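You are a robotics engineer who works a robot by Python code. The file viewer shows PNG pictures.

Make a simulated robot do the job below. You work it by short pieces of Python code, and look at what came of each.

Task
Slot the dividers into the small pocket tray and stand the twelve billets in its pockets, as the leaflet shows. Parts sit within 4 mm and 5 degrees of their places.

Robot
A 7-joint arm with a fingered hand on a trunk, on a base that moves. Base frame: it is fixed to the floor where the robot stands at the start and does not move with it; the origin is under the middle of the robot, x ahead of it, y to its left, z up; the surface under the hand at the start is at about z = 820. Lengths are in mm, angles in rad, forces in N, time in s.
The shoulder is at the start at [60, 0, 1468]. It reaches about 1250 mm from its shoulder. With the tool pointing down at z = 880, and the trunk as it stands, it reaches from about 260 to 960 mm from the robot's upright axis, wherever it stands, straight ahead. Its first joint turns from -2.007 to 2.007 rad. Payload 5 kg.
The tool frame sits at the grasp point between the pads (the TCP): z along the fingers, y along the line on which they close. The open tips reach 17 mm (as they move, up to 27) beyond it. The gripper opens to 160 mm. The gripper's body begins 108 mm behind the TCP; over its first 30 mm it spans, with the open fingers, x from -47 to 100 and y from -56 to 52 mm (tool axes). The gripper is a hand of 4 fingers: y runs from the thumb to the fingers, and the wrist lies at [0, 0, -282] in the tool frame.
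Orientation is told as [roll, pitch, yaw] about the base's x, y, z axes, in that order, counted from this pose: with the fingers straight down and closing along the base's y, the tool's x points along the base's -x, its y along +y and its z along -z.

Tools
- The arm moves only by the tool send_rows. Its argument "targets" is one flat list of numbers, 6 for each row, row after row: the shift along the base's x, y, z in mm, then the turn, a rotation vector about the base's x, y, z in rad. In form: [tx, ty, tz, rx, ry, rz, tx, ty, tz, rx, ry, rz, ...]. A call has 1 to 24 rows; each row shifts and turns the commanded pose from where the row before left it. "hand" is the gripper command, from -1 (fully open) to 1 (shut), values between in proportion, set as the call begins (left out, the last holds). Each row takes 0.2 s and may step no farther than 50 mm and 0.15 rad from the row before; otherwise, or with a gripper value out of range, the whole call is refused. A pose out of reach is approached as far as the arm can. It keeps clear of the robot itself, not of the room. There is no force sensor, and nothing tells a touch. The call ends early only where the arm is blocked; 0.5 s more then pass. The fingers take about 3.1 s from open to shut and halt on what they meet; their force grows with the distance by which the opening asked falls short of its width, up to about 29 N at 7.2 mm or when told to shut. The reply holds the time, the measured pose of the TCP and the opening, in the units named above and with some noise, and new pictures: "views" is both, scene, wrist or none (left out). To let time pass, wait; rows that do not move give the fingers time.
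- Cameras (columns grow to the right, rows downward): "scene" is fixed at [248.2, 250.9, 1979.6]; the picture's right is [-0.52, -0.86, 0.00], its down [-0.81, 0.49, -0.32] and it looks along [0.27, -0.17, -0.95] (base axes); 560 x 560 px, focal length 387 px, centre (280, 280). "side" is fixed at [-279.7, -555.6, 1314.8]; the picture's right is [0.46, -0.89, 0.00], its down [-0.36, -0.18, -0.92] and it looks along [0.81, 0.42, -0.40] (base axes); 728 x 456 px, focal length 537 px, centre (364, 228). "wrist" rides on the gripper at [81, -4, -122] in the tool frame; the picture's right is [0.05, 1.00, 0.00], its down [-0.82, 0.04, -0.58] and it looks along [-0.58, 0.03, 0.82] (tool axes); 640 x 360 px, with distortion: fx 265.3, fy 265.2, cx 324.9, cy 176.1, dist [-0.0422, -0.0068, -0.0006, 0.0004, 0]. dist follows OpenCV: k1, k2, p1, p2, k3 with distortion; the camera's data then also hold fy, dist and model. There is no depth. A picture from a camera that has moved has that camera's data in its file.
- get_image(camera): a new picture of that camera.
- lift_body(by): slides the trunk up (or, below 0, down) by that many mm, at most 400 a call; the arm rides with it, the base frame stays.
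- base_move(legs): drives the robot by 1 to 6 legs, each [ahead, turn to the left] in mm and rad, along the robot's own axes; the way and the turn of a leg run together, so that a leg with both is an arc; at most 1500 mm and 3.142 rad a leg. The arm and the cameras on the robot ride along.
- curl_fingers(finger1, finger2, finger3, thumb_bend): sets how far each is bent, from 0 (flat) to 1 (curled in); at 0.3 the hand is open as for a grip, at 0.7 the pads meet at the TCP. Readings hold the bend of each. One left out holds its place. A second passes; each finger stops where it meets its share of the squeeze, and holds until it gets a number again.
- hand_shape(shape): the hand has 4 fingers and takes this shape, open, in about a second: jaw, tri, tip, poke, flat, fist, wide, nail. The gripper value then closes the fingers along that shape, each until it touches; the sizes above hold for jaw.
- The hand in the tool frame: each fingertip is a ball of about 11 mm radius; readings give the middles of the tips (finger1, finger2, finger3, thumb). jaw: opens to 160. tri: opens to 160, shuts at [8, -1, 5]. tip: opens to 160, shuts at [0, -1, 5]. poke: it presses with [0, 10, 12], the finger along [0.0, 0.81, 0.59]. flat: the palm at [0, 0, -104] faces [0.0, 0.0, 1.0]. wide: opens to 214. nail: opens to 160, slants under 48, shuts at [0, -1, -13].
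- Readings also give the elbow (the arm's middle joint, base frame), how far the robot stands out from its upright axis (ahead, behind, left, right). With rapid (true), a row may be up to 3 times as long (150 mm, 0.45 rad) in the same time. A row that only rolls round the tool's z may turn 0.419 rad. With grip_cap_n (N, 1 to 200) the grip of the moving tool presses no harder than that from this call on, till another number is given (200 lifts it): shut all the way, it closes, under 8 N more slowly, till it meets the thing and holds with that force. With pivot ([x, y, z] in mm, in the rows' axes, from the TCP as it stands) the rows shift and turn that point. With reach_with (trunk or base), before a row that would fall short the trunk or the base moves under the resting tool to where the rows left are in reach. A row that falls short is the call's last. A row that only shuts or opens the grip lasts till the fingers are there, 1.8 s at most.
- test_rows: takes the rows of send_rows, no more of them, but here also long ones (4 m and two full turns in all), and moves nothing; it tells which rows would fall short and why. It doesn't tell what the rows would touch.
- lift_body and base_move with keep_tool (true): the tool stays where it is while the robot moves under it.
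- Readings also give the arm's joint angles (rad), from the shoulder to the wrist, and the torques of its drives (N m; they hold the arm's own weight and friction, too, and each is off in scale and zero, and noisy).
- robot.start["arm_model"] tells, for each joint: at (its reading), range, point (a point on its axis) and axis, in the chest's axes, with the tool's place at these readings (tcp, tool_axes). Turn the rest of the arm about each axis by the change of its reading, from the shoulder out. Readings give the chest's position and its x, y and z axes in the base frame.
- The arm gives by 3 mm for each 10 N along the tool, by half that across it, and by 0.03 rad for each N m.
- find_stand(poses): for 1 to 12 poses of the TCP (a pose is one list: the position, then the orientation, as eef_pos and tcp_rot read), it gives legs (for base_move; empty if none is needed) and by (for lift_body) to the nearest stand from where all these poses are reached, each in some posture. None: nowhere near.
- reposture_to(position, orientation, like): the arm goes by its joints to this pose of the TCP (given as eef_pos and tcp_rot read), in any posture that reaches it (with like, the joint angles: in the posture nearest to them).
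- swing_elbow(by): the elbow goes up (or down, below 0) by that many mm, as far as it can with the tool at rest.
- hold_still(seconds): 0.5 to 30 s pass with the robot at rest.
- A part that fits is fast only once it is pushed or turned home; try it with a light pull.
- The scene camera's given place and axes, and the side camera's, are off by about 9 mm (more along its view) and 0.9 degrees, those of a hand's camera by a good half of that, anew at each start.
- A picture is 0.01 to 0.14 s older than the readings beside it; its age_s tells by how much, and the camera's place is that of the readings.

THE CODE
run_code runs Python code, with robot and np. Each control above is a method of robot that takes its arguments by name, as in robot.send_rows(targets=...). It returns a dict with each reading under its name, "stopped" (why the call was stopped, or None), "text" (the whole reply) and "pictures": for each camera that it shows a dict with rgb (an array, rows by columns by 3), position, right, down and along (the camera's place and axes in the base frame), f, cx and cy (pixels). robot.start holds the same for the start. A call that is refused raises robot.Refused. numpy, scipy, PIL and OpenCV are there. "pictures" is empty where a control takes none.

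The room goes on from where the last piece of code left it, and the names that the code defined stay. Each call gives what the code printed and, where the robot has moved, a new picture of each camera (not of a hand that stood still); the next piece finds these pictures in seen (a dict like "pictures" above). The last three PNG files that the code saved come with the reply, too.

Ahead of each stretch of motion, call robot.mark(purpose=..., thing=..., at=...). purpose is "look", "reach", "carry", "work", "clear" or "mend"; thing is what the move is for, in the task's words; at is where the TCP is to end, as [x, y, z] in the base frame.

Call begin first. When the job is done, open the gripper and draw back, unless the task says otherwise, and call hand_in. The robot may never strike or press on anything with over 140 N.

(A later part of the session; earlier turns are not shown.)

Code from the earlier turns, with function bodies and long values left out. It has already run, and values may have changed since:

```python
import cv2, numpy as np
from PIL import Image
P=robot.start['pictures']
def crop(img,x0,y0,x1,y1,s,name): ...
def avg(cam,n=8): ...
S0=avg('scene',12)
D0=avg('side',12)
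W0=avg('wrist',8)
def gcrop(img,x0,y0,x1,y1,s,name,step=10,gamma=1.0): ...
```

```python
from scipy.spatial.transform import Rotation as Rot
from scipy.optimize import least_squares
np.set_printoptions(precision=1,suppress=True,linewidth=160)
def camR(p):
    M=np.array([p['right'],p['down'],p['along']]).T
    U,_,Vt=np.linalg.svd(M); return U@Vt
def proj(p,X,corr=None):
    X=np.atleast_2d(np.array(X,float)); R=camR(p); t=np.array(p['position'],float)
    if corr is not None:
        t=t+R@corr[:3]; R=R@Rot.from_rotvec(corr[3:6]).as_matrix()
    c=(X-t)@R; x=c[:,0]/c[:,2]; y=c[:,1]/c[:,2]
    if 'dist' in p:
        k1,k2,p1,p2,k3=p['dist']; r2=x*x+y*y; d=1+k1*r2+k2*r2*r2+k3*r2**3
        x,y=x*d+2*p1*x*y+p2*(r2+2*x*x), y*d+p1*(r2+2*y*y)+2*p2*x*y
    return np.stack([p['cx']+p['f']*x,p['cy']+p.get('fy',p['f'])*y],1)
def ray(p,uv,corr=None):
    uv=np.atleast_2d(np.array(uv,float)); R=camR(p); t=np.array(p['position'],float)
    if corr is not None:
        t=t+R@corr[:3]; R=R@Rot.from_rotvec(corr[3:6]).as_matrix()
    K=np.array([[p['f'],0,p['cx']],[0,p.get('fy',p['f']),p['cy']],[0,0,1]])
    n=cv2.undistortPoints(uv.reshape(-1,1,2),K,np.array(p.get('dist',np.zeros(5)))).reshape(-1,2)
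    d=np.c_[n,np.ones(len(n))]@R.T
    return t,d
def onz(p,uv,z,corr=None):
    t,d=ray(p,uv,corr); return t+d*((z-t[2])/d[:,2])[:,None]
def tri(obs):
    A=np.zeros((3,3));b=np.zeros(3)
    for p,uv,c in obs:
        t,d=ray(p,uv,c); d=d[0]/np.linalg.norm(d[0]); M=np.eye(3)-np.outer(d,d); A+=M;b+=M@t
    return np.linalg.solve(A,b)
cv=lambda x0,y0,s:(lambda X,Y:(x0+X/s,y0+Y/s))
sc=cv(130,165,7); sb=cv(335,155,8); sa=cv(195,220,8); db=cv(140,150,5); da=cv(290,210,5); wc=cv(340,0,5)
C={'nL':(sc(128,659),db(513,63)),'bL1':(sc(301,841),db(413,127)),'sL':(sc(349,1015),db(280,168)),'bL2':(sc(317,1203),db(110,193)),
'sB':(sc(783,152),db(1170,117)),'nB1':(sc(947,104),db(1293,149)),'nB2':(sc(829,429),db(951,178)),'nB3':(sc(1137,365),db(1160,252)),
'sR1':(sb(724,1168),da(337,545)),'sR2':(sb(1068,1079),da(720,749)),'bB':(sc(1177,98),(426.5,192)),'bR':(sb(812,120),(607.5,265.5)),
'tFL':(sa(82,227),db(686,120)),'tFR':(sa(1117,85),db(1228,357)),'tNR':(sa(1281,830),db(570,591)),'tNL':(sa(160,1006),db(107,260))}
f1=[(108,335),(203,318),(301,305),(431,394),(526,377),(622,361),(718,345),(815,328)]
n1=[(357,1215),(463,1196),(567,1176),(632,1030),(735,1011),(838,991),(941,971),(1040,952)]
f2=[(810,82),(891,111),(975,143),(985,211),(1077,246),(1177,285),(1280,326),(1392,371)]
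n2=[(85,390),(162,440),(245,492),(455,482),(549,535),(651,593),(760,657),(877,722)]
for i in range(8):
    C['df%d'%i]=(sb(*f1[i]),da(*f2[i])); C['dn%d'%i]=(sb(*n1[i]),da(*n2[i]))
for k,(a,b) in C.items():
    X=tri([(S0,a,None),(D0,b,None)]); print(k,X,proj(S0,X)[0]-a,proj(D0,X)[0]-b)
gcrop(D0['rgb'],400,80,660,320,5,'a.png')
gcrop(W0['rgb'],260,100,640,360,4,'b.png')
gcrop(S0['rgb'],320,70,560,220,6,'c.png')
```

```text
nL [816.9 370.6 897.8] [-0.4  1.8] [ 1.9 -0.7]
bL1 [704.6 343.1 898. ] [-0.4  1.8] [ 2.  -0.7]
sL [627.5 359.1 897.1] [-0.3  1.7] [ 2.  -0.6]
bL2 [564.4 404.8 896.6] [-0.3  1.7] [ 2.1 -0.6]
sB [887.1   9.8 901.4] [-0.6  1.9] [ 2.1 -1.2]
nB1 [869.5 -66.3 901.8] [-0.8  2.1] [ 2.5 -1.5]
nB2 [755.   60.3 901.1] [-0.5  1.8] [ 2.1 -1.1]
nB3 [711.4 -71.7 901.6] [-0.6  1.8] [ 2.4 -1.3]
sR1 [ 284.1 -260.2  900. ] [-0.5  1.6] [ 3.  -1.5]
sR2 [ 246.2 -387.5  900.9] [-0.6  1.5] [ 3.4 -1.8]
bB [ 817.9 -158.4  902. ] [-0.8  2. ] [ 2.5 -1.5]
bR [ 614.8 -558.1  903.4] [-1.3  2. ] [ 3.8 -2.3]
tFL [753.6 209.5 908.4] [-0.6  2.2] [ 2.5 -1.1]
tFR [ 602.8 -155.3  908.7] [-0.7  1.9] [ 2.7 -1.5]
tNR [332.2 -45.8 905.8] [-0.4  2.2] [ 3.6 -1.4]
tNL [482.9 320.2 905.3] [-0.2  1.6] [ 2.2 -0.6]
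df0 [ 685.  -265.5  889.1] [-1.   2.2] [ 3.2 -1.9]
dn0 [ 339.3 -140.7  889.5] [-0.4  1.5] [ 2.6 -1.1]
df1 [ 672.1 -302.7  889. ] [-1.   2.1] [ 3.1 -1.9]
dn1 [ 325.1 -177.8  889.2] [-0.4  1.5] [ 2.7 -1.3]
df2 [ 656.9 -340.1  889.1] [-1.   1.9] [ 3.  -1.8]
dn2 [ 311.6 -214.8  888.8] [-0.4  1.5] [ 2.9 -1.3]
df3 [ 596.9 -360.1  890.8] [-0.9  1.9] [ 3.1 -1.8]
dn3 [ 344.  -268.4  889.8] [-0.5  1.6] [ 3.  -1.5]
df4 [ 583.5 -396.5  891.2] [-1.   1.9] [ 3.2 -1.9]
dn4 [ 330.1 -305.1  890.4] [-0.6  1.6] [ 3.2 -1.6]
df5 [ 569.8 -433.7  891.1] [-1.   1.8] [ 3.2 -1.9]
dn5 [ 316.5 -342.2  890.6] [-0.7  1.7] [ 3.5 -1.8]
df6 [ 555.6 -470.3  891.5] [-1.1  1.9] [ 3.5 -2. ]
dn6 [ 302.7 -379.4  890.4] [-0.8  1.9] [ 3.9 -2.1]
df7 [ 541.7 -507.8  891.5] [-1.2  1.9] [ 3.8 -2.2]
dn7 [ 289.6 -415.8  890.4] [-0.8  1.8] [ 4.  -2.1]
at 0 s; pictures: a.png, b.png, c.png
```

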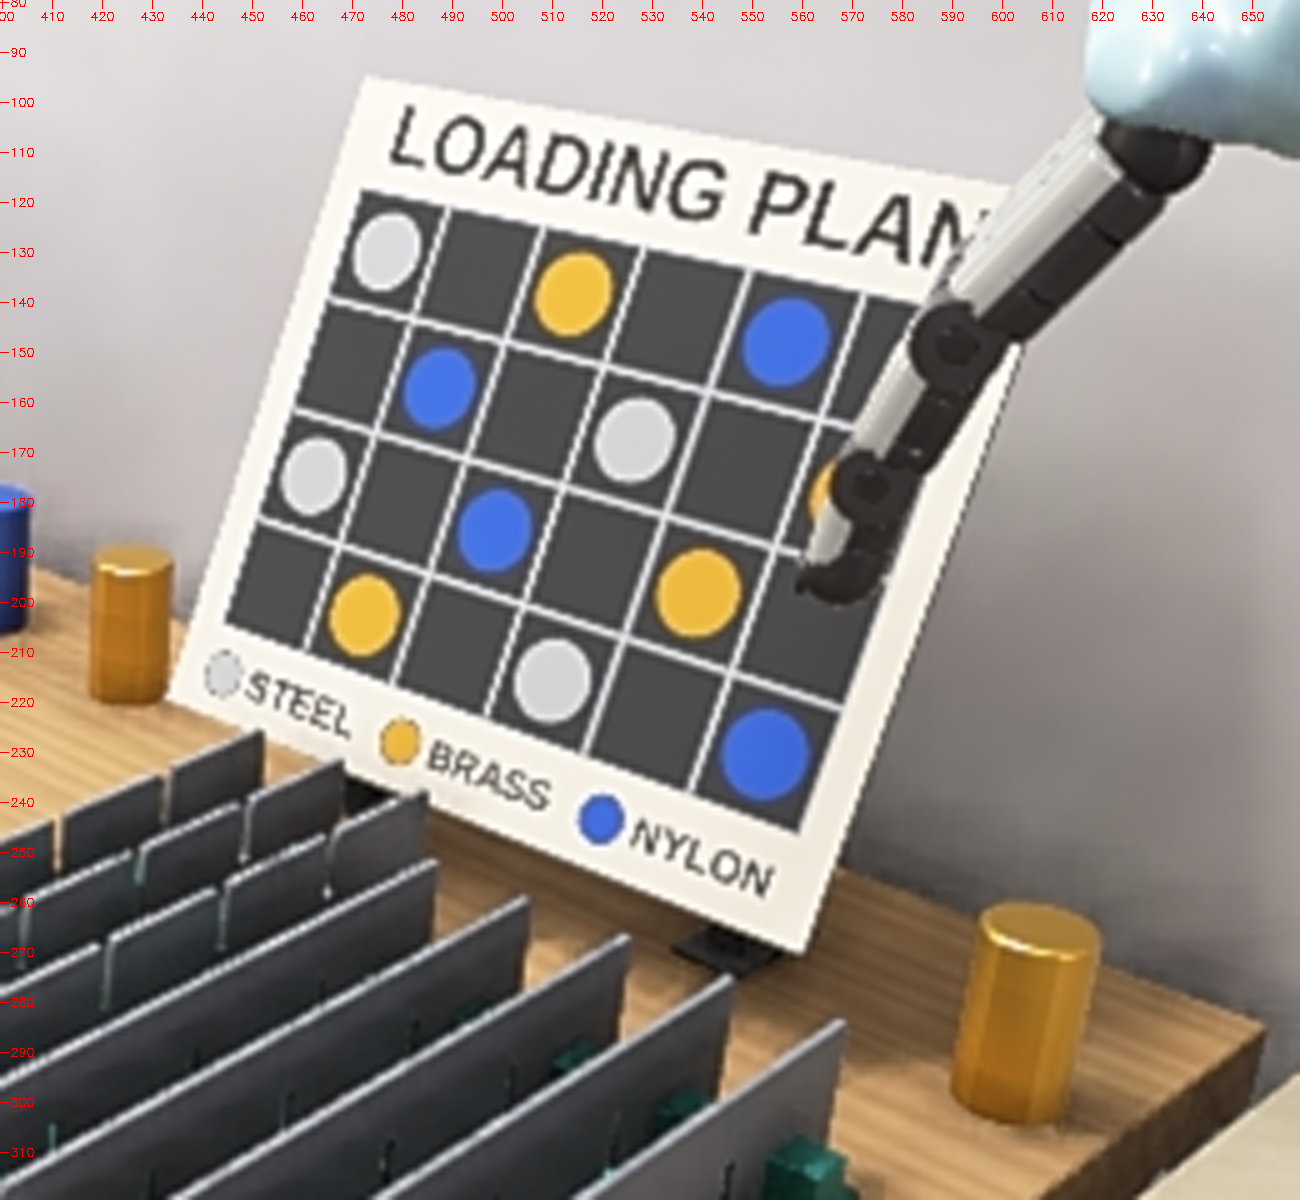

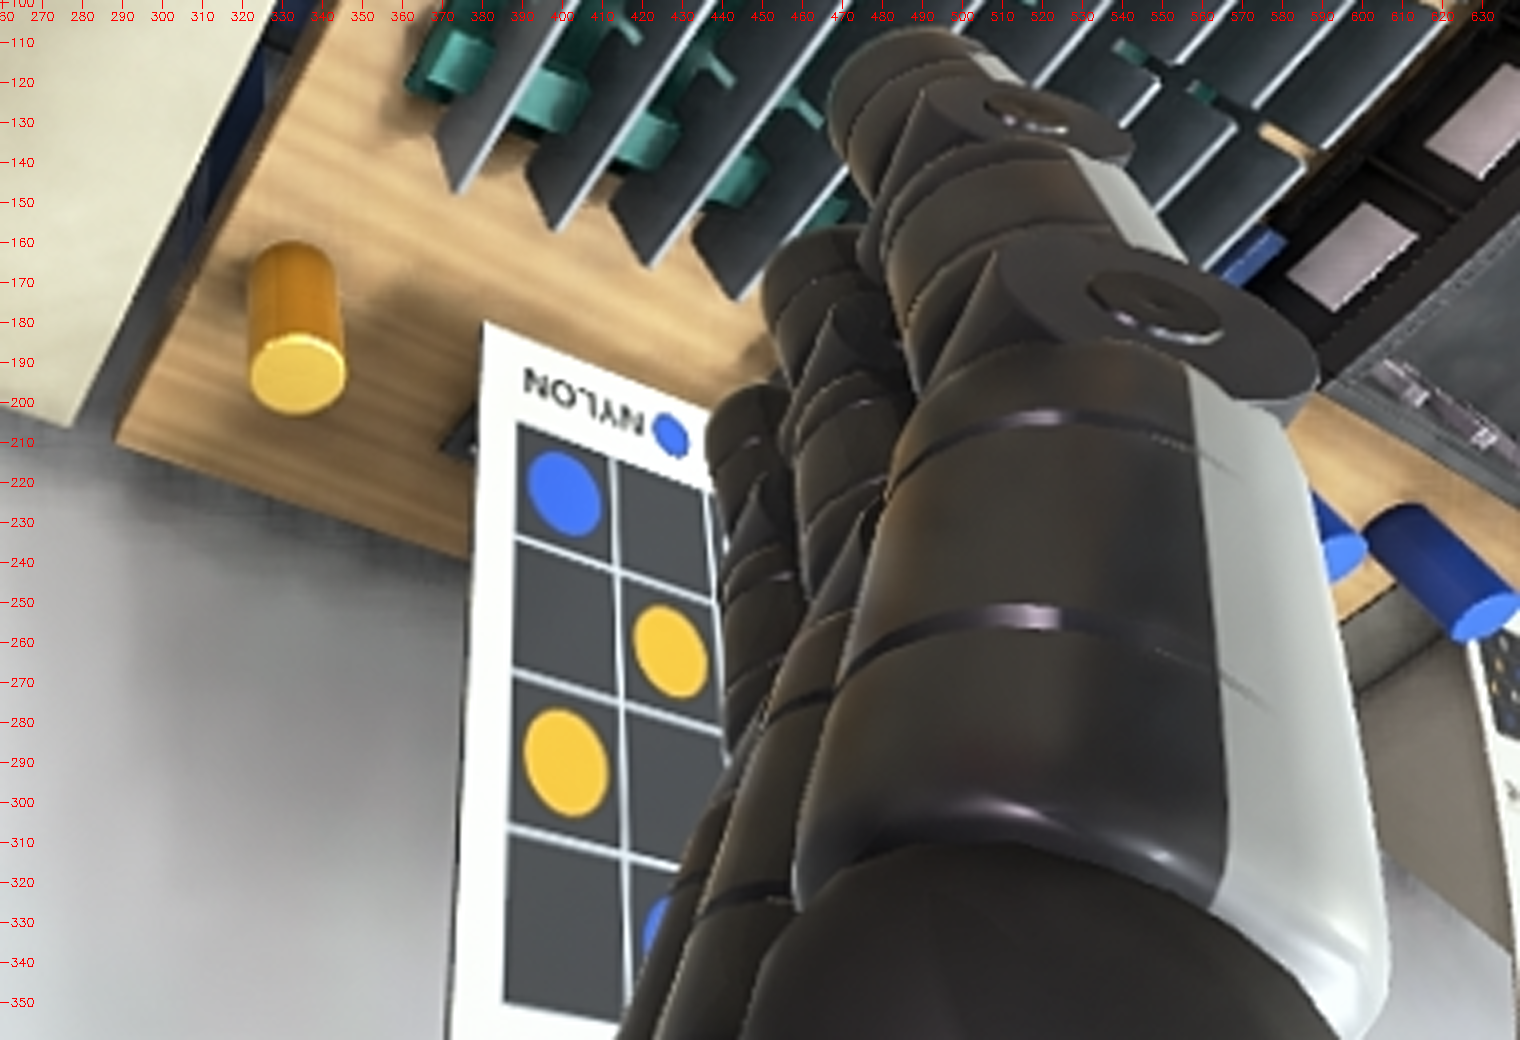

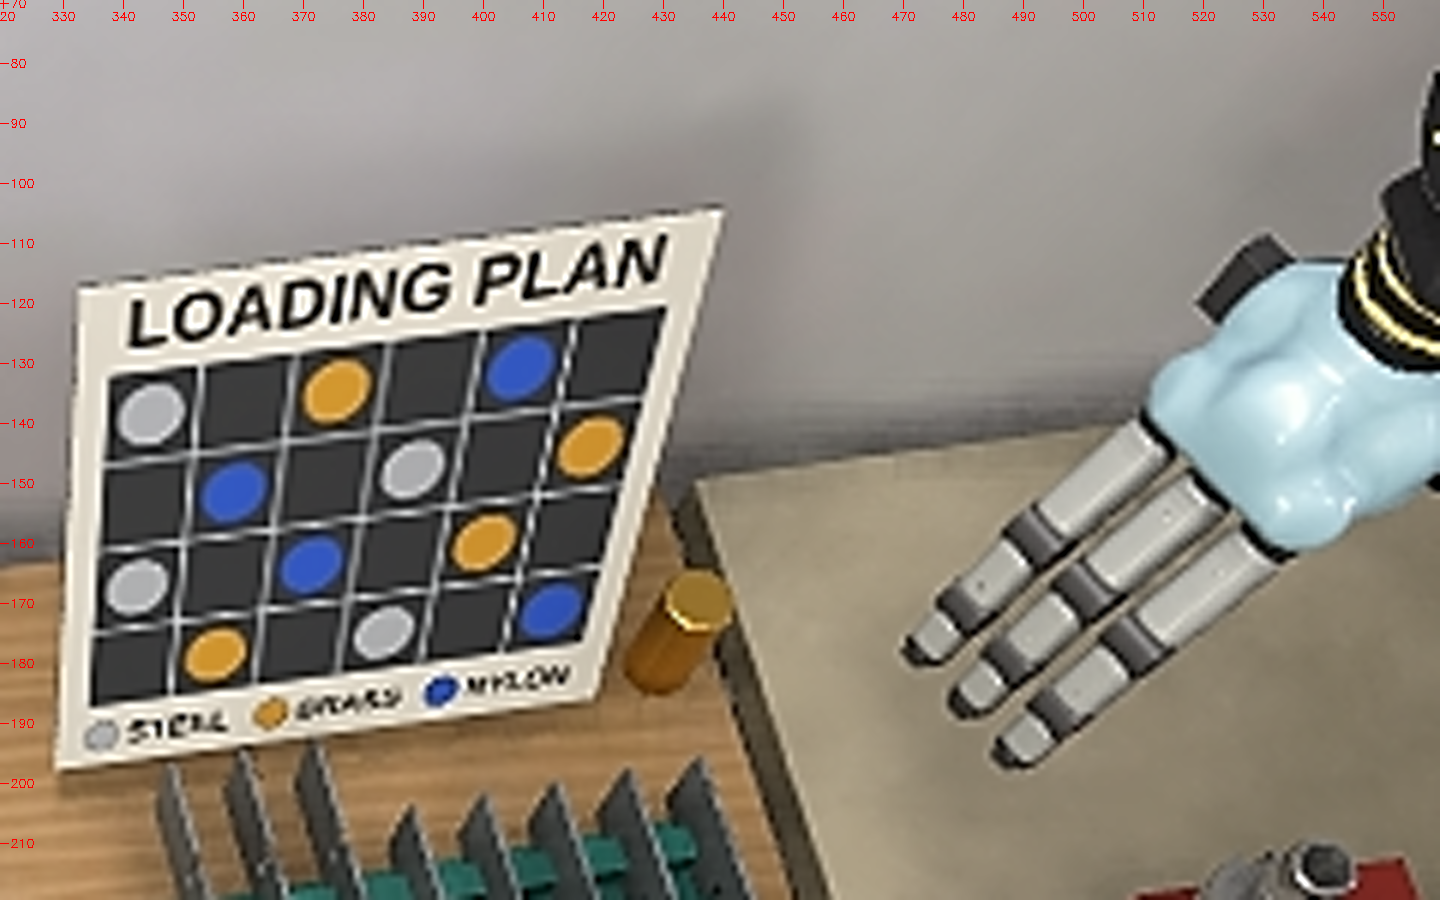

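```python
s2=cv(320,70,6); d2=cv(400,80,5); w2=cv(260,100,4)
OB={k:{'S':a,'D':b} for k,(a,b) in C.items()}
OB['bB']['D']=d2(132,561); OB['bR']['D']=d2(1040,933); OB['bR']['W']=w2(297,374)
ps={'00':(151,413),'02':(336,391),'04':(520,368),'11':(234,493),'13':(413,469),'15':(590,446),'20':(136,587),'22':(310,566),'24':(484,543),'31':(215,655),'33':(383,633),'35':(552,611),'TL':(79,287),'BR':(596,695),'BL':(55,771)}
pd={'00':(387,251),'02':(574,294),'04':(786,341),'11':(439,388),'13':(635,439),'20':(314,476),'22':(494,530),'24':(698,593),'31':(364,614),'33':(552,680),'35':(765,755),'TL':(366,75),'BR':(803,955),'BL':(164,697)}
pw={'35':(564,493),'24':(670,651),'15':(566,762),'BR':(484,321)}
for k in ps:
    o={'S':s2(*ps[k])}
    if k in pd:o['D']=d2(*pd[k])
    if k in pw:o['W']=w2(*pw[k])
    OB['p'+k]=o
for i,xy in zip([7,6,5,4],[(172,740),(294,787),(411,834),(521,877)]): OB['df%d'%i]['W']=wc(*xy)
OB['tabFR']={'W':w2(114,441),'D':d2(1267,1028)}
cams={'S':S0,'D':D0,'W':W0}
keys=list(OB)
X0=np.array([tri([(cams[c],uv,None) for c,uv in OB[k].items()]) for k in keys])
bil=['nL','bL1','sL','bL2','sB','nB1','nB2','nB3','sR1','sR2','bB','bR']
groups=[bil,['tFL','tFR','tNR','tNL'],['df%d'%i for i in range(3)]+['dn%d'%i for i in range(3)],['df%d'%i for i in range(3,8)]+['dn%d'%i for i in range(3,8)]]
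def res(x):
    cc={'S':x[:6],'D':x[6:12],'W':x[12:18]}; X=x[18:].reshape(-1,3); r=[]
    for k,Xk in zip(keys,X):
        for c,uv in OB[k].items(): r+=list((proj(cams[c],Xk,cc[c])[0]-uv)/0.3)
    for c,s in (('S',1),('D',1),('W',.55)):
        r+=list(cc[c][:3]/(np.array([5,5,9])*s))+list(cc[c][3:]/(0.009*s))
    for g in groups:
        z=np.array([X[keys.index(k),2] for k in g]); r+=list((z-z.mean())/0.3)
    return np.array(r)
sol=least_squares(res,np.r_[np.zeros(18),X0.ravel()],x_scale=np.r_[[1,1,1,.001,.001,.001]*3,np.ones(X0.size)])
x=sol.x; cc={'S':x[:6],'D':x[6:12],'W':x[12:18]}; XP=dict(zip(keys,x[18:].reshape(-1,3)))
print(np.sqrt(np.mean(sol.fun**2)))
for c in cc: print(c,cc[c][:3],np.degrees(cc[c][3:]))
for k in keys: print(k,XP[k])
print(proj(S0,[[461.4-29.8,-588.2+90.1,1077.3-7.8],[461.1,-588.2+89.8,1070.1],[461.4+30.3,-588.2+90.3,1069.7]],cc['S']),[s2(*q) for q in [(1015,745),(972,695),(928,640)]])
```

```text
0.5213460720012133
S [-5.6  0.1  4.6] [-0.2 -0.1 -0.3]
D [10.2  0.6 -3.9] [-0.2 -0.1  0. ]
W [ 1.6 -1.3 -4.8] [ 0.2 -0.1  0.3]
nL [823.9 376.5 888.9]
bL1 [711.2 348.7 888.9]
sL [633.1 364.4 888.9]
bL2 [569.2 410.2 888.9]
sB [898.5  13.2 889. ]
nB1 [881.4 -63.6 889.1]
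nB2 [765.1  64.1 889.1]
nB3 [722.1 -69.4 889.1]
sR1 [ 291.7 -260.9  889. ]
sR2 [ 254.3 -390.4  889. ]
bB [ 829.6 -156.9  889. ]
bR [ 627.1 -563.6  888.9]
tFL [762.4 214.9 897. ]
tFR [ 612.6 -154.2  897. ]
tNR [337.7 -43.5 896.7]
tNL [488.1 325.3 896.9]
df0 [ 695.1 -265.5  877.5]
dn0 [ 347.4 -139.4  877.8]
df1 [ 682.2 -303.4  877.4]
dn1 [ 333.  -177.2  877.7]
df2 [ 667.3 -341.4  877.4]
dn2 [ 319.3 -214.8  877.6]
df3 [ 607.6 -361.8  878.4]
dn3 [ 352.2 -269.2  878.4]
df4 [ 594.3 -399.   878.5]
dn4 [ 338.6 -306.4  878.5]
df5 [ 580.5 -436.7  878.5]
dn5 [ 324.9 -344.1  878.5]
df6 [ 566.3 -474.2  878.5]
dn6 [ 310.6 -381.8  878.4]
df7 [ 552.5 -511.8  878.5]
dn7 [ 297.6 -418.9  878.4]
p00 [ 783.6 -276.9 1057.7]
p02 [ 749.3 -360.1 1057.4]
p04 [ 715.1 -443.3 1057.6]
p11 [ 749.3 -311.7 1013.7]
p13 [ 715.6 -395.1 1014. ]
p15 [ 681.7 -478.1 1014. ]
p20 [ 751.  -263.2  969.4]
p22 [ 716.4 -346.3  969.9]
p24 [ 682.5 -430.   969.8]
p31 [ 717.  -298.   926.4]
p33 [ 683.2 -381.4  925.9]
p35 [ 649.1 -465.1  925.9]
pTL [ 821.2 -251.4 1120. ]
pBR [ 613.7 -491.2  869.1]
pBL [ 726.1 -212.4  870.3]
tabFR [ 726.3 -643.6  821.8]
[[488.6 195.3]
 [481.6 186.8]
 [474.  178.5]] [(489.16666666666663, 194.16666666666669), (482.0, 185.83333333333331), (474.66666666666663, 176.66666666666669)]
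at 0 s; pictures: none, as the robot has not moved
```

```python
def overlay(p,corr,polys,x0,y0,x1,y1,s,name,gamma=.8,pts=None,off=0.0):
    c=p['rgb'][y0:y1,x0:x1]; c=(255*(c/255.)**gamma).astype(np.uint8)
    c=cv2.resize(c,None,fx=s,fy=s,interpolation=cv2.INTER_CUBIC).copy()
    for pl in polys:
        pl=np.array(pl,float)
        q=np.concatenate([np.linspace(a,b,8) for a,b in zip(pl[:-1],pl[1:])])
        uv=(proj(p,q,corr)+off-[x0,y0])*s-.5
        if np.abs(uv).max()>1e5: continue
        cv2.polylines(c,[np.round(uv*16).astype(np.int32)],False,(255,0,0),1,cv2.LINE_AA,4)
    if pts is not None:
        for u in (proj(p,pts,corr)+off-[x0,y0])*s-.5:
            if np.abs(u).max()<1e5: cv2.circle(c,tuple(np.round(u*16).astype(int)),32,(255,0,255),-1,cv2.LINE_AA,4)
    if name: Image.fromarray(c).save(name)
    return c
def circ(c,r,z): 
    a=np.linspace(0,2*np.pi,25); return np.c_[c[0]+r*np.cos(a),c[1]+r*np.sin(a),np.full(25,z)]
def zfit(p,corr,xy,uv):
    return least_squares(lambda z:proj(p,[xy[0],xy[1],z[0]],corr)[0]-uv,[850.]).x[0]
print('d0 bottom',zfit(D0,cc['D'],XP['dn0'],da(93,523)),'d7',zfit(D0,cc['D'],XP['dn7'],da(870,872)))
print('floor FL',tri([(S0,sa(146,320),cc['S']),(D0,db(693,263),cc['D'])]),'innerFL',tri([(S0,sa(110,247),cc['S']),(D0,db(686,135),cc['D'])]))
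print('innerFR',tri([(S0,sa(1092,113),cc['S']),(D0,db(1186,355),cc['D'])]),'innerNL',tri([(S0,sa(184,974),cc['S']),(D0,db(143,260),cc['D'])]))
for a,b in zip([(285,245),(446,222),(610,199),(771,176),(930,154)],[(750,188),(824,223),(903,262),(990,300),(1080,343)]):
    print('rib top',tri([(S0,sa(*a),cc['S']),(D0,db(*b),cc['D'])]))
polys=[]
for k in bil: polys+=[circ(XP[k],18,889),circ(XP[k],18,820)]
overlay(D0,cc['D'],polys,330,170,640,420,5,'a.png')
overlay(W0,cc['W'],polys,300,140,370,220,10,'b.png')
```

```text
d0 bottom 828.1133959118293 d7 828.8153626553689
floor FL [747.9 207.3 827.1] innerFL [751.8 208.4 893.8]
innerFR [ 606.8 -139.   897.7] innerNL [494.5 312.2 896.8]
rib top [722.5 150.4 884.6]
rib top [699.5  93.1 884.1]
rib top [675.4  34.8 883.5]
rib top [652.  -23.3 884.1]
rib top [628.3 -80.4 884. ]
at 0 s; pictures: a.png, b.png
```

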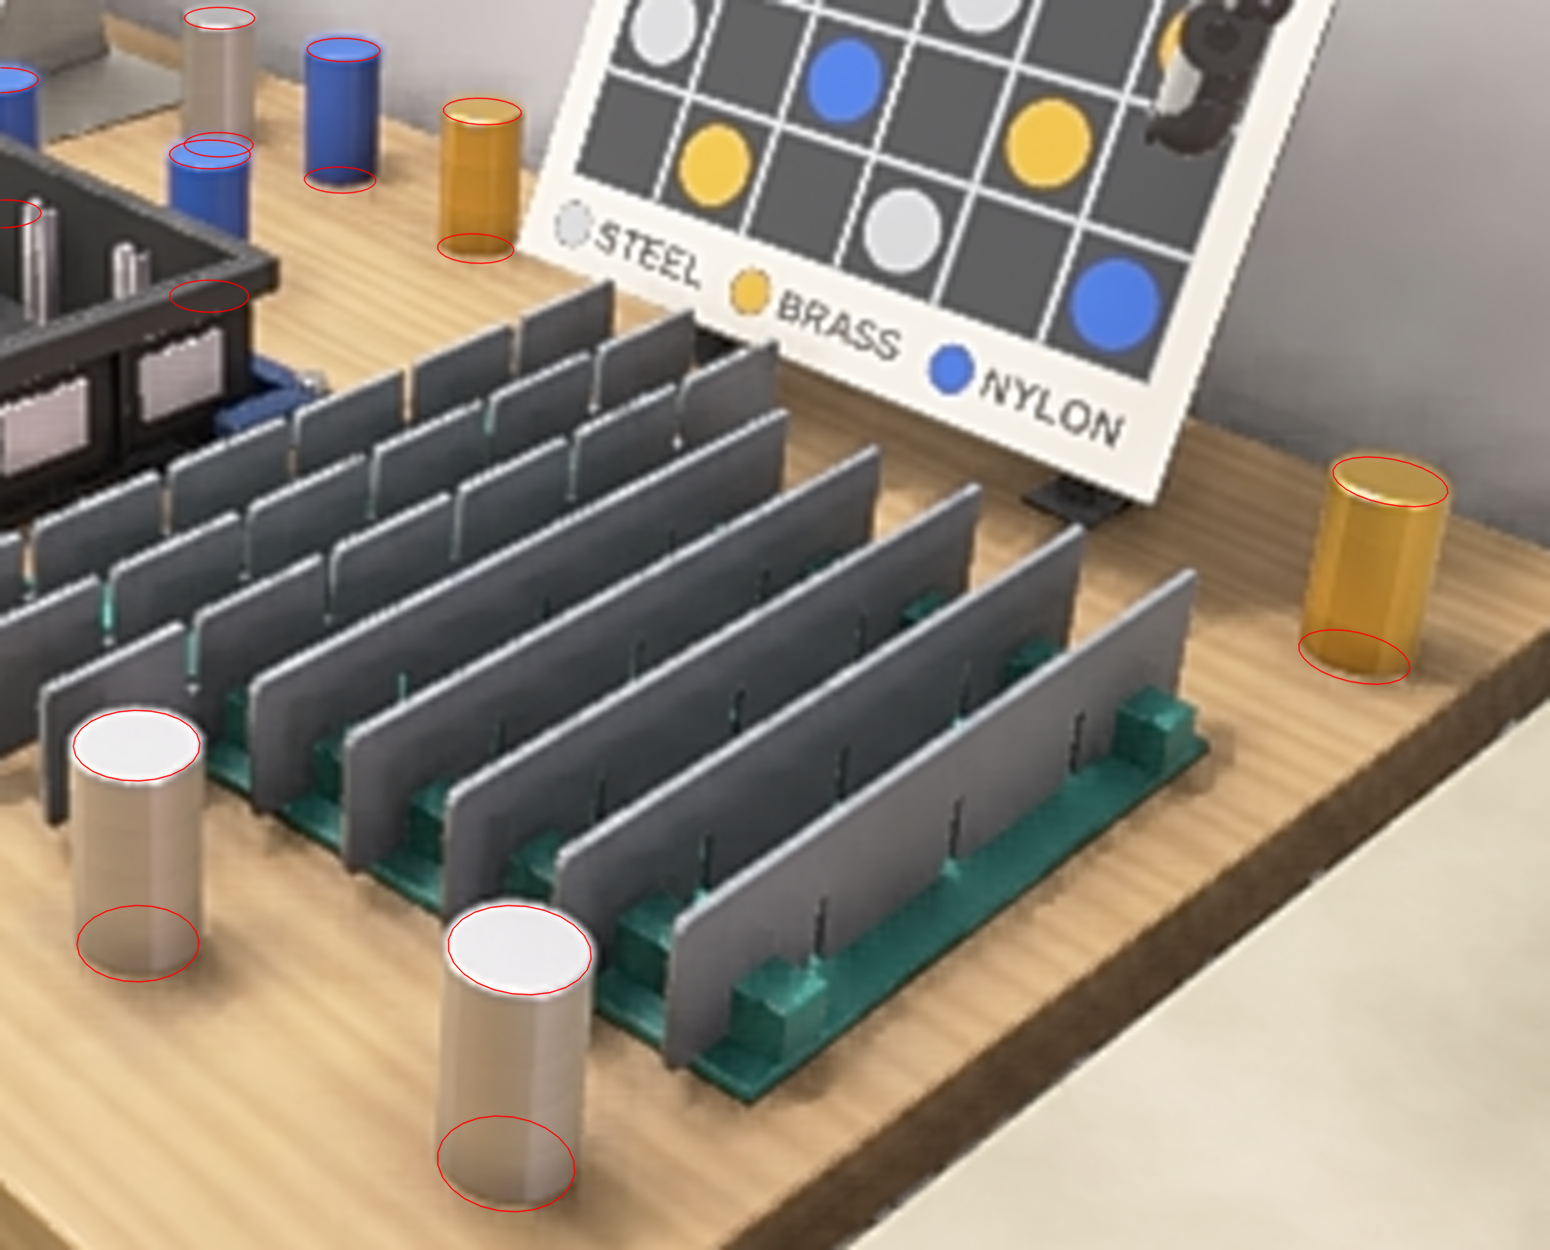

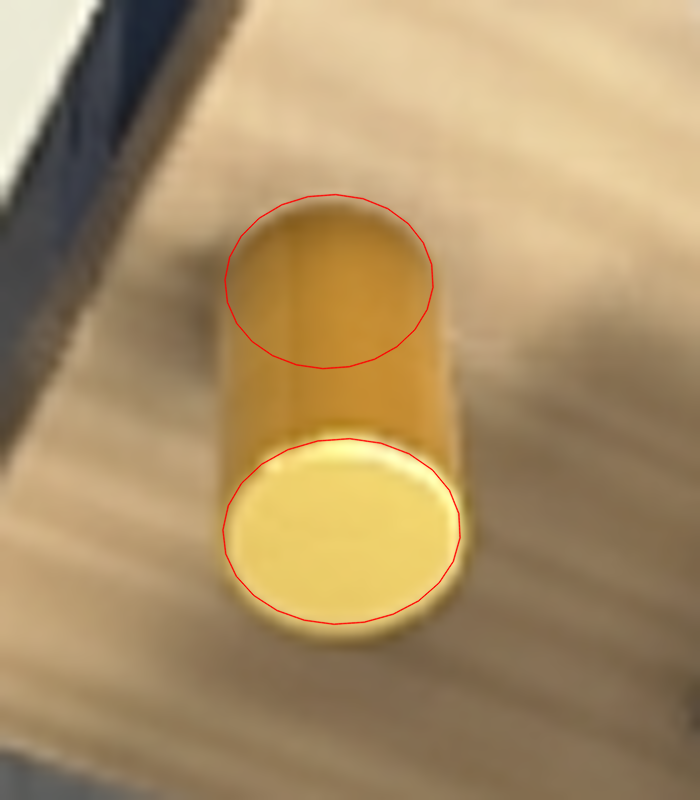

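```python
R0=np.diag([-1.,1,-1])
def Rrpy(rpy): return Rot.from_euler('xyz',rpy).as_matrix()@R0
CMD={'p':np.array([461.5,-588.0,1078.0]),'R':Rot.identity()}
LOG=[]
def plan(wps,vmax=42.,wmax=.13,rad=35.,nmin=2,start=None,acc=14.):
    """wps: list of (pos, Rotation); rounded corners, eased speed; returns rows"""
    st=start or CMD
    ps=[st['p']]+[np.array(w[0],float) for w in wps]; Rs=[st['R']]+[w[1] for w in wps]
    rv=[np.zeros(3)]+[(R*Rs[0].inv()).as_rotvec() for R in Rs[1:]]
    for i in range(1,len(rv)):
        n=np.linalg.norm(rv[i])
        if n>1e-6:
            alt=rv[i]*(1-2*np.pi/n)
            if np.linalg.norm(alt-rv[i-1])<np.linalg.norm(rv[i]-rv[i-1]): rv[i]=alt
    k=vmax/wmax
    Q=np.array([np.r_[p,r*k] for p,r in zip(ps,rv)])
    pts=[Q[0]]
    for i in range(1,len(Q)-1):
        a=Q[i-1]-Q[i]; b=Q[i+1]-Q[i]; la=np.linalg.norm(a); lb=np.linalg.norm(b)
        r=wps[i-1][2] if len(wps[i-1])>2 else rad
        A=Q[i]+a/max(la,1e-9)*min(r,la*.5); B=Q[i]+b/max(lb,1e-9)*min(r,lb*.5)
        for t in np.linspace(0,1,12): pts.append((1-t)**2*A+2*t*(1-t)*Q[i]+t*t*B)
    pts.append(Q[-1]); pts=np.array(pts); d=np.diff(pts,axis=0)
    s=np.r_[0,np.cumsum(np.maximum(np.linalg.norm(d[:,:3],axis=1),np.linalg.norm(d[:,3:],axis=1))+1e-9)]
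    n=nmin
    while True:
        v=np.array([min(vmax,acc*(i+1),acc*.8*(n-i)) for i in range(n)])
        if v.sum()>=s[-1]: break
        n+=1
    u=np.r_[0,np.cumsum(v)]/v.sum()*s[-1]
    q=np.array([np.interp(u,s,pts[:,j]) for j in range(6)]).T
    Rq=Rot.from_rotvec(q[:,3:]/k)
    return np.c_[np.diff(q[:,:3],axis=0),(Rq[1:]*Rq[:-1].inv()).as_rotvec()]
def Z(deg): return Rot.from_euler('z',deg,degrees=True)
def show(r):
    print('t',r['time_s'],'pos',r['eef_pos'],'cmd',CMD['p'],'rpy',np.degrees(r['tcp_rot']).round(2).tolist(),'cmd',CMD['R'].as_euler('xyz',degrees=True).round(2).tolist(),'w',r['grip_width'],'stop',r['stopped'])
def send(rows,hand=None,quiet=False,**kw):
    global last
    rows=np.atleast_2d(rows)
    for i in range(0,len(rows),24):
        ch=rows[i:i+24]; a=dict(targets=[float(round(v,5)) for v in ch.ravel()],**kw)
        if hand is not None and i==0: a['hand']=float(hand)
        r=robot.send_rows(**a); last=r
        for row in ch:
            CMD['p']=CMD['p']+row[:3]; CMD['R']=Rot.from_rotvec(row[3:])*CMD['R']
        LOG.append((dict(CMD),r))
        if r['stopped']: print('STOPPED',r['text']); break
    if not quiet: show(r)
    return r
def go(wps,hand=None,quiet=False,send_kw={},**kw): return send(plan(wps,**kw),hand,quiet,**send_kw)
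def hv(w): return 1-2*w/160.
dc=[(XP['df%d'%i]+XP['dn%d'%i])/2 for i in range(8)]
for i in range(8):
    d=XP['df%d'%i]-XP['dn%d'%i]; print(i,dc[i],np.linalg.norm(d).round(1),np.degrees(np.arctan2(d[1],d[0])).round(2))
TC=np.mean([XP[k] for k in ['tFL','tFR','tNR','tNL']],0); print(TC)
rows=np.r_[plan([([521,-202.5,965],Z(-20))]),[[0,0,-95,0,0,0],[0,0,100,0,0,0],[92,263,0,0,0,1.533],[0,0,-100,0,0,0],[-126,51,0,0,0,0]]]
print(robot.test_rows(targets=rows.ravel().tolist())['text'])
```

```text
0 [ 521.2 -202.5  877.6] 369.9 -19.94
1 [ 507.6 -240.3  877.6] 371.3 -19.87
2 [ 493.3 -278.1  877.5] 370.3 -20.0
3 [ 479.9 -315.5  878.4] 271.6 -19.93
4 [ 466.4 -352.7  878.5] 272.0 -19.89
5 [ 452.7 -390.4  878.5] 271.9 -19.92
6 [ 438.5 -428.   878.4] 271.9 -19.87
7 [ 425.  -465.4  878.4] 271.3 -20.04
[550.2  85.6 896.9]
every row is in reach
fingertips at the last pose, as now bent (base frame): [[392.0, 118.0, 863.0], [403.0, 146.0, 863.0], [415.0, 173.0, 863.0], [572.0, 77.0, 866.0]]
at 0 s; pictures: scene, wrist, side
```

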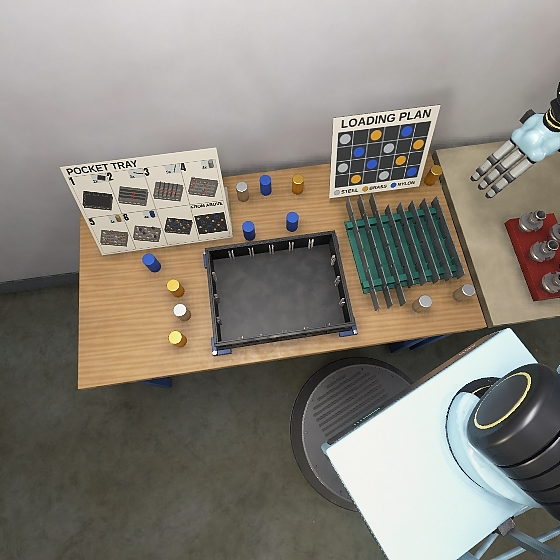

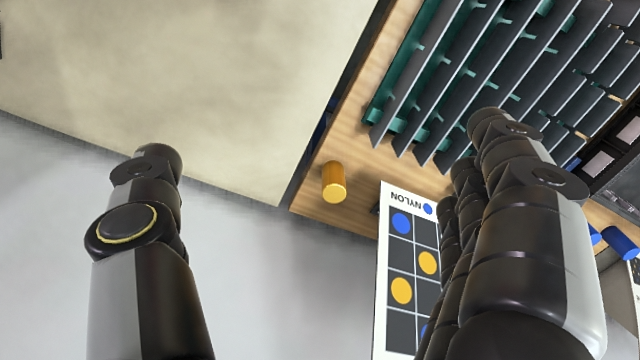

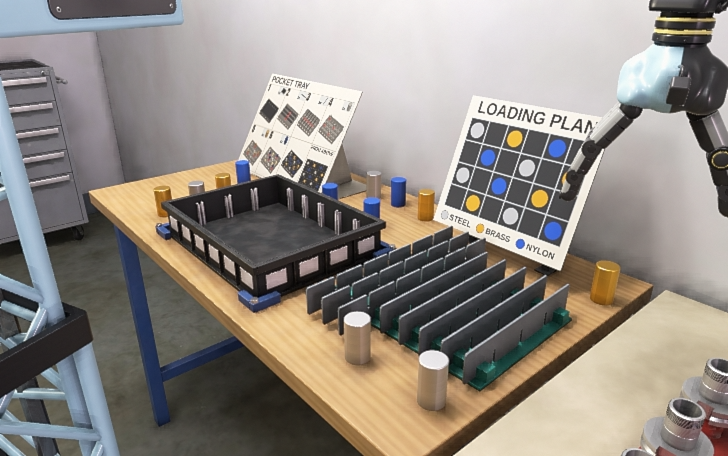

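```python
robot.mark(purpose='reach',thing='long divider 1',at=[521,-202.5,869])
r=go([([515,-250,1000],Z(-18),80),([521.2,-202.5,935],Z(-19.93))],hand=hv(22))
print(r['text'])
WS={'W0':W0}
def snap(name,n=6):
    p=avg('wrist',n); WS[name]=p; p['read']=last; p['cmd']=dict(CMD); return p
W1=snap('W1'); D1=avg('side',3); S1=avg('scene',3)
gcrop(W1['rgb'],0,0,640,360,2.4,'a.png',step=40,gamma=.8)
gcrop(D1['rgb'],300,60,500,320,5,'b.png',gamma=.8)
```

```text
t 3.1 pos [520.5, -202.8, 932.4] cmd [ 521.2 -202.5  935. ] rpy [-0.06, 0.0, -19.71] cmd [0.0, 0.0, -19.93] w 24.0 stop None
time_s: 3.1
eef_pos: [520.5, -202.8, 932.4]
tcp_rot: [-0.001, 0.0, -0.344]
grip_width: 24.0
shape: jaw
bend: [0.66, 0.66, 0.66, 0.64]
fingertips: [[31.0, 19.3, 5.4], [1.0, 19.0, 5.3], [-29.9, 18.9, 4.8], [0.1, -23.3, 2.5]]
joint angles: [0.417, 1.058, 0.003, 2.075, -0.513, 0.01, -1.127]
joint torques: [-4.76, -33.73, -3.83, -3.84, 0.43, 0.57, 0.27]
elbow: [479.9, -184.1, 1673.5]
joints allow a turn about the tool's z of: [6.283, -4.189]
trunk travel left (down, up): [-823.0, 167.0]
robot x, y, heading: [-2.9, 1.0, 0.004]
stands out: [592.0, 310.0, 350.0, 350.0]
chest position: [0.5, 0.2, 1468.0]
chest axes: [[1.0, 0.0, -0.0001], [0.0, 1.0, 0.0], [0.0001, 0.0, 1.0]]
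at 3 s; pictures: scene, wrist, side, a.png, b.png
```

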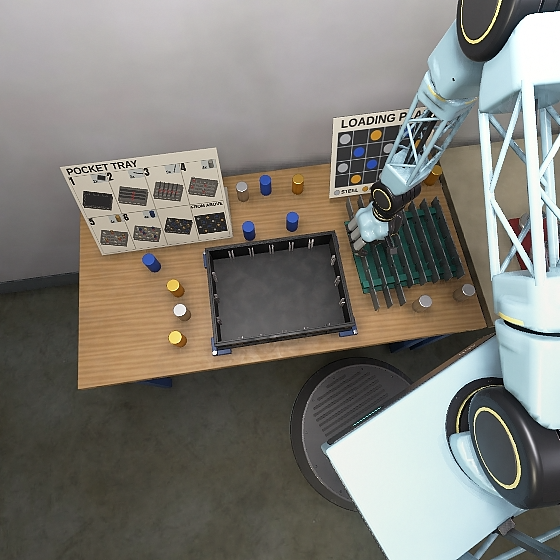

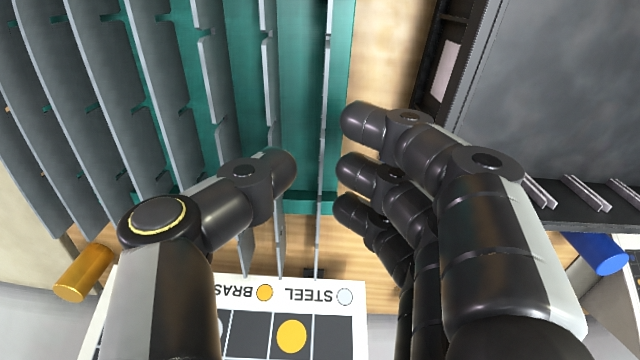

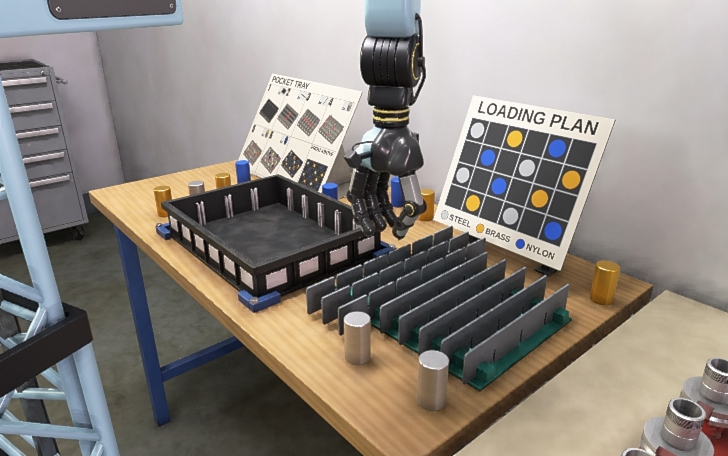

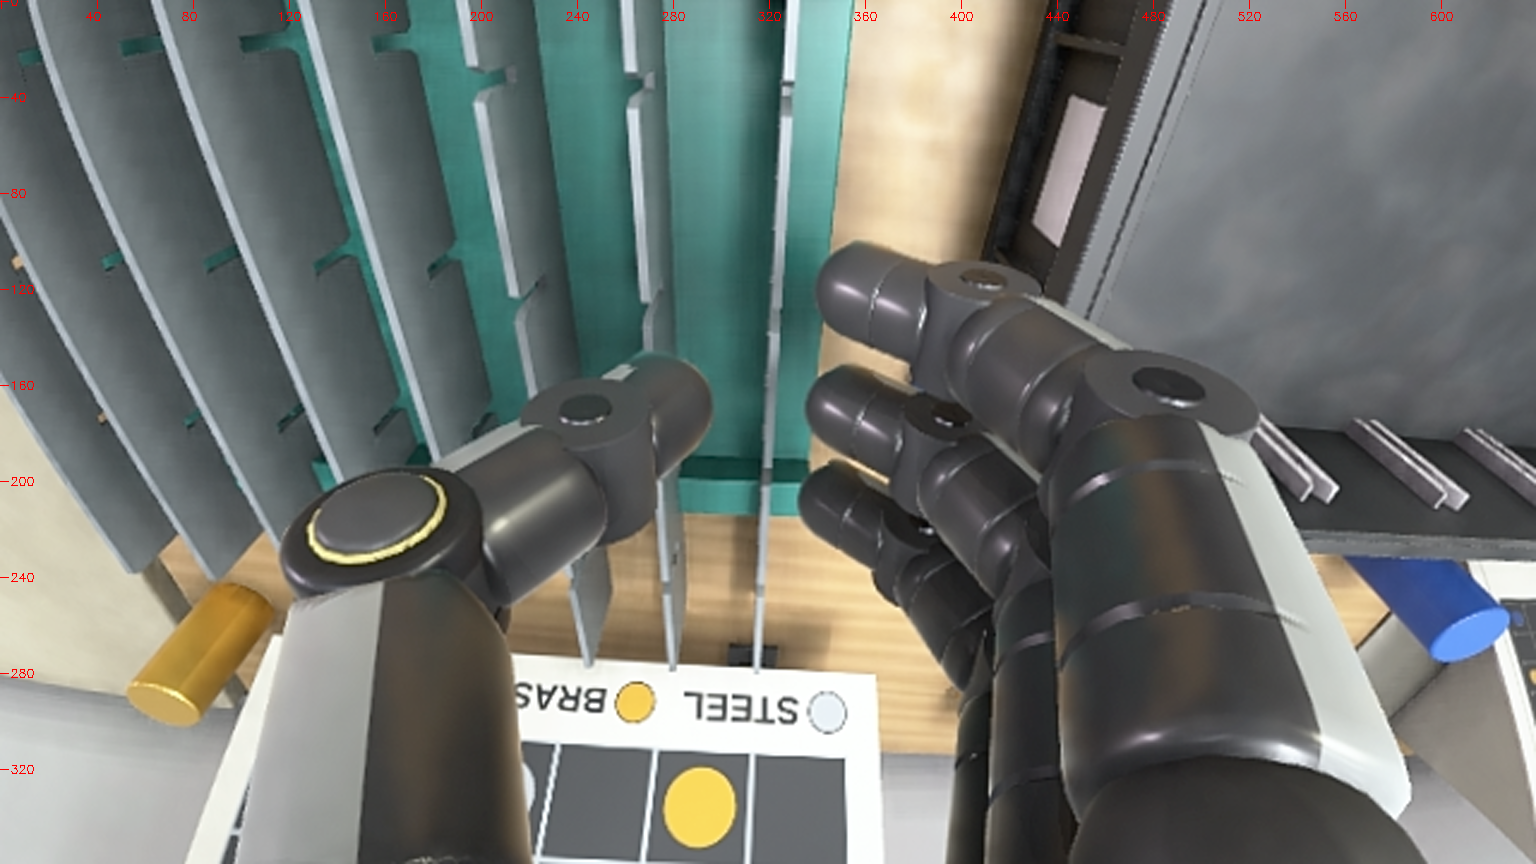

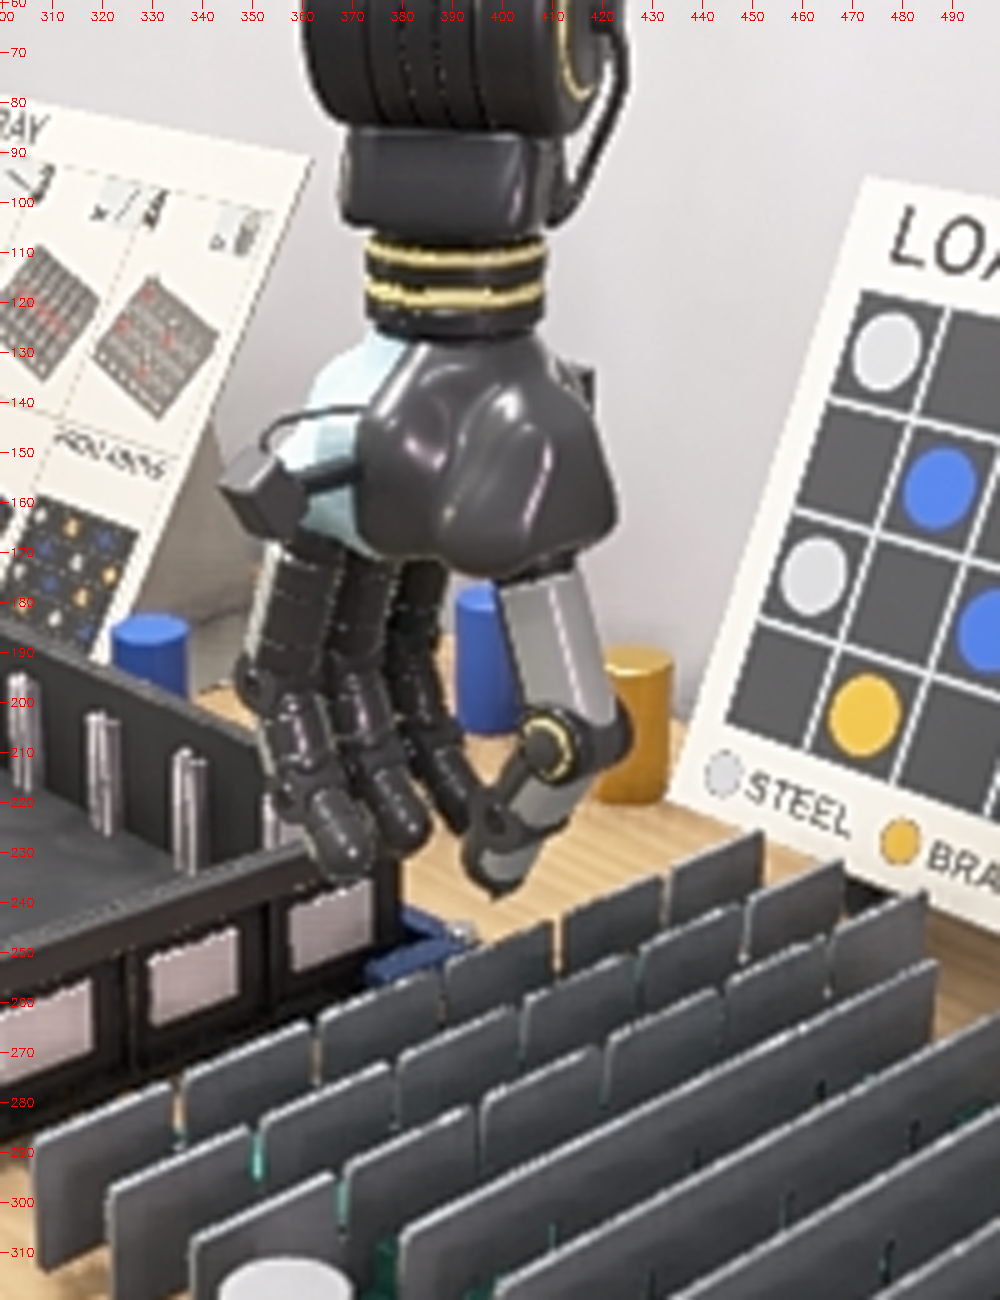

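```python
def toolT(r): return np.array(r['eef_pos'],float),Rrpy(r['tcp_rot'])
def intool(p,uv,xplane,corr):
    t,d=ray(p,uv,corr); P,R=toolT(p['read']); t=(t-P)@R; d=d@R
    return t+d*((xplane-t[0])/d[:,0])[:,None]
w=cv(0,0,2.4)
print('thumb dip',intool(W1,[w(585,408)],12,cc['W']),'thumb pip',intool(W1,[w(375,515)],15,cc['W']))
print('f1 dip',intool(W1,[w(983,277)],42,cc['W']),'pip',intool(W1,[w(1168,386)],43,cc['W']))
P,R=toolT(W1['read']); tips=np.array(W1['read']['fingertips'])@R.T+P
polys=[[XP['df%d'%i],XP['dn%d'%i]] for i in range(8)]+[[XP[k] for k in ['tFL','tFR','tNR','tNL','tFL']]]+[circ(XP[k],19.5,889) for k in ['bR','nB3']]
pts=list(tips)+[XP['p31'],XP['pBL']]
for i in range(3):
    u=(XP['df%d'%i]-XP['dn%d'%i]);u/=np.linalg.norm(u)
    pts+=[dc[i]+u*62*k for k in range(-2,3)]
overlay(W1,cc['W'],polys,0,0,640,360,2.4,'a.png',pts=pts)
overlay(W1,cc['W'],[],170,0,400,180,6,'b.png',pts=pts)
overlay(W1,cc['W'],[],200,170,400,360,6,'c.png',pts=pts)
```

```text
thumb dip [[ 12.  -38.4 -17.7]] thumb pip [[ 15.  -62.1 -53.9]]
f1 dip [[ 42.   37.7 -13.9]] pip [[ 43.   52.8 -52.9]]
at 3 s; pictures: a.png, b.png, c.png
```

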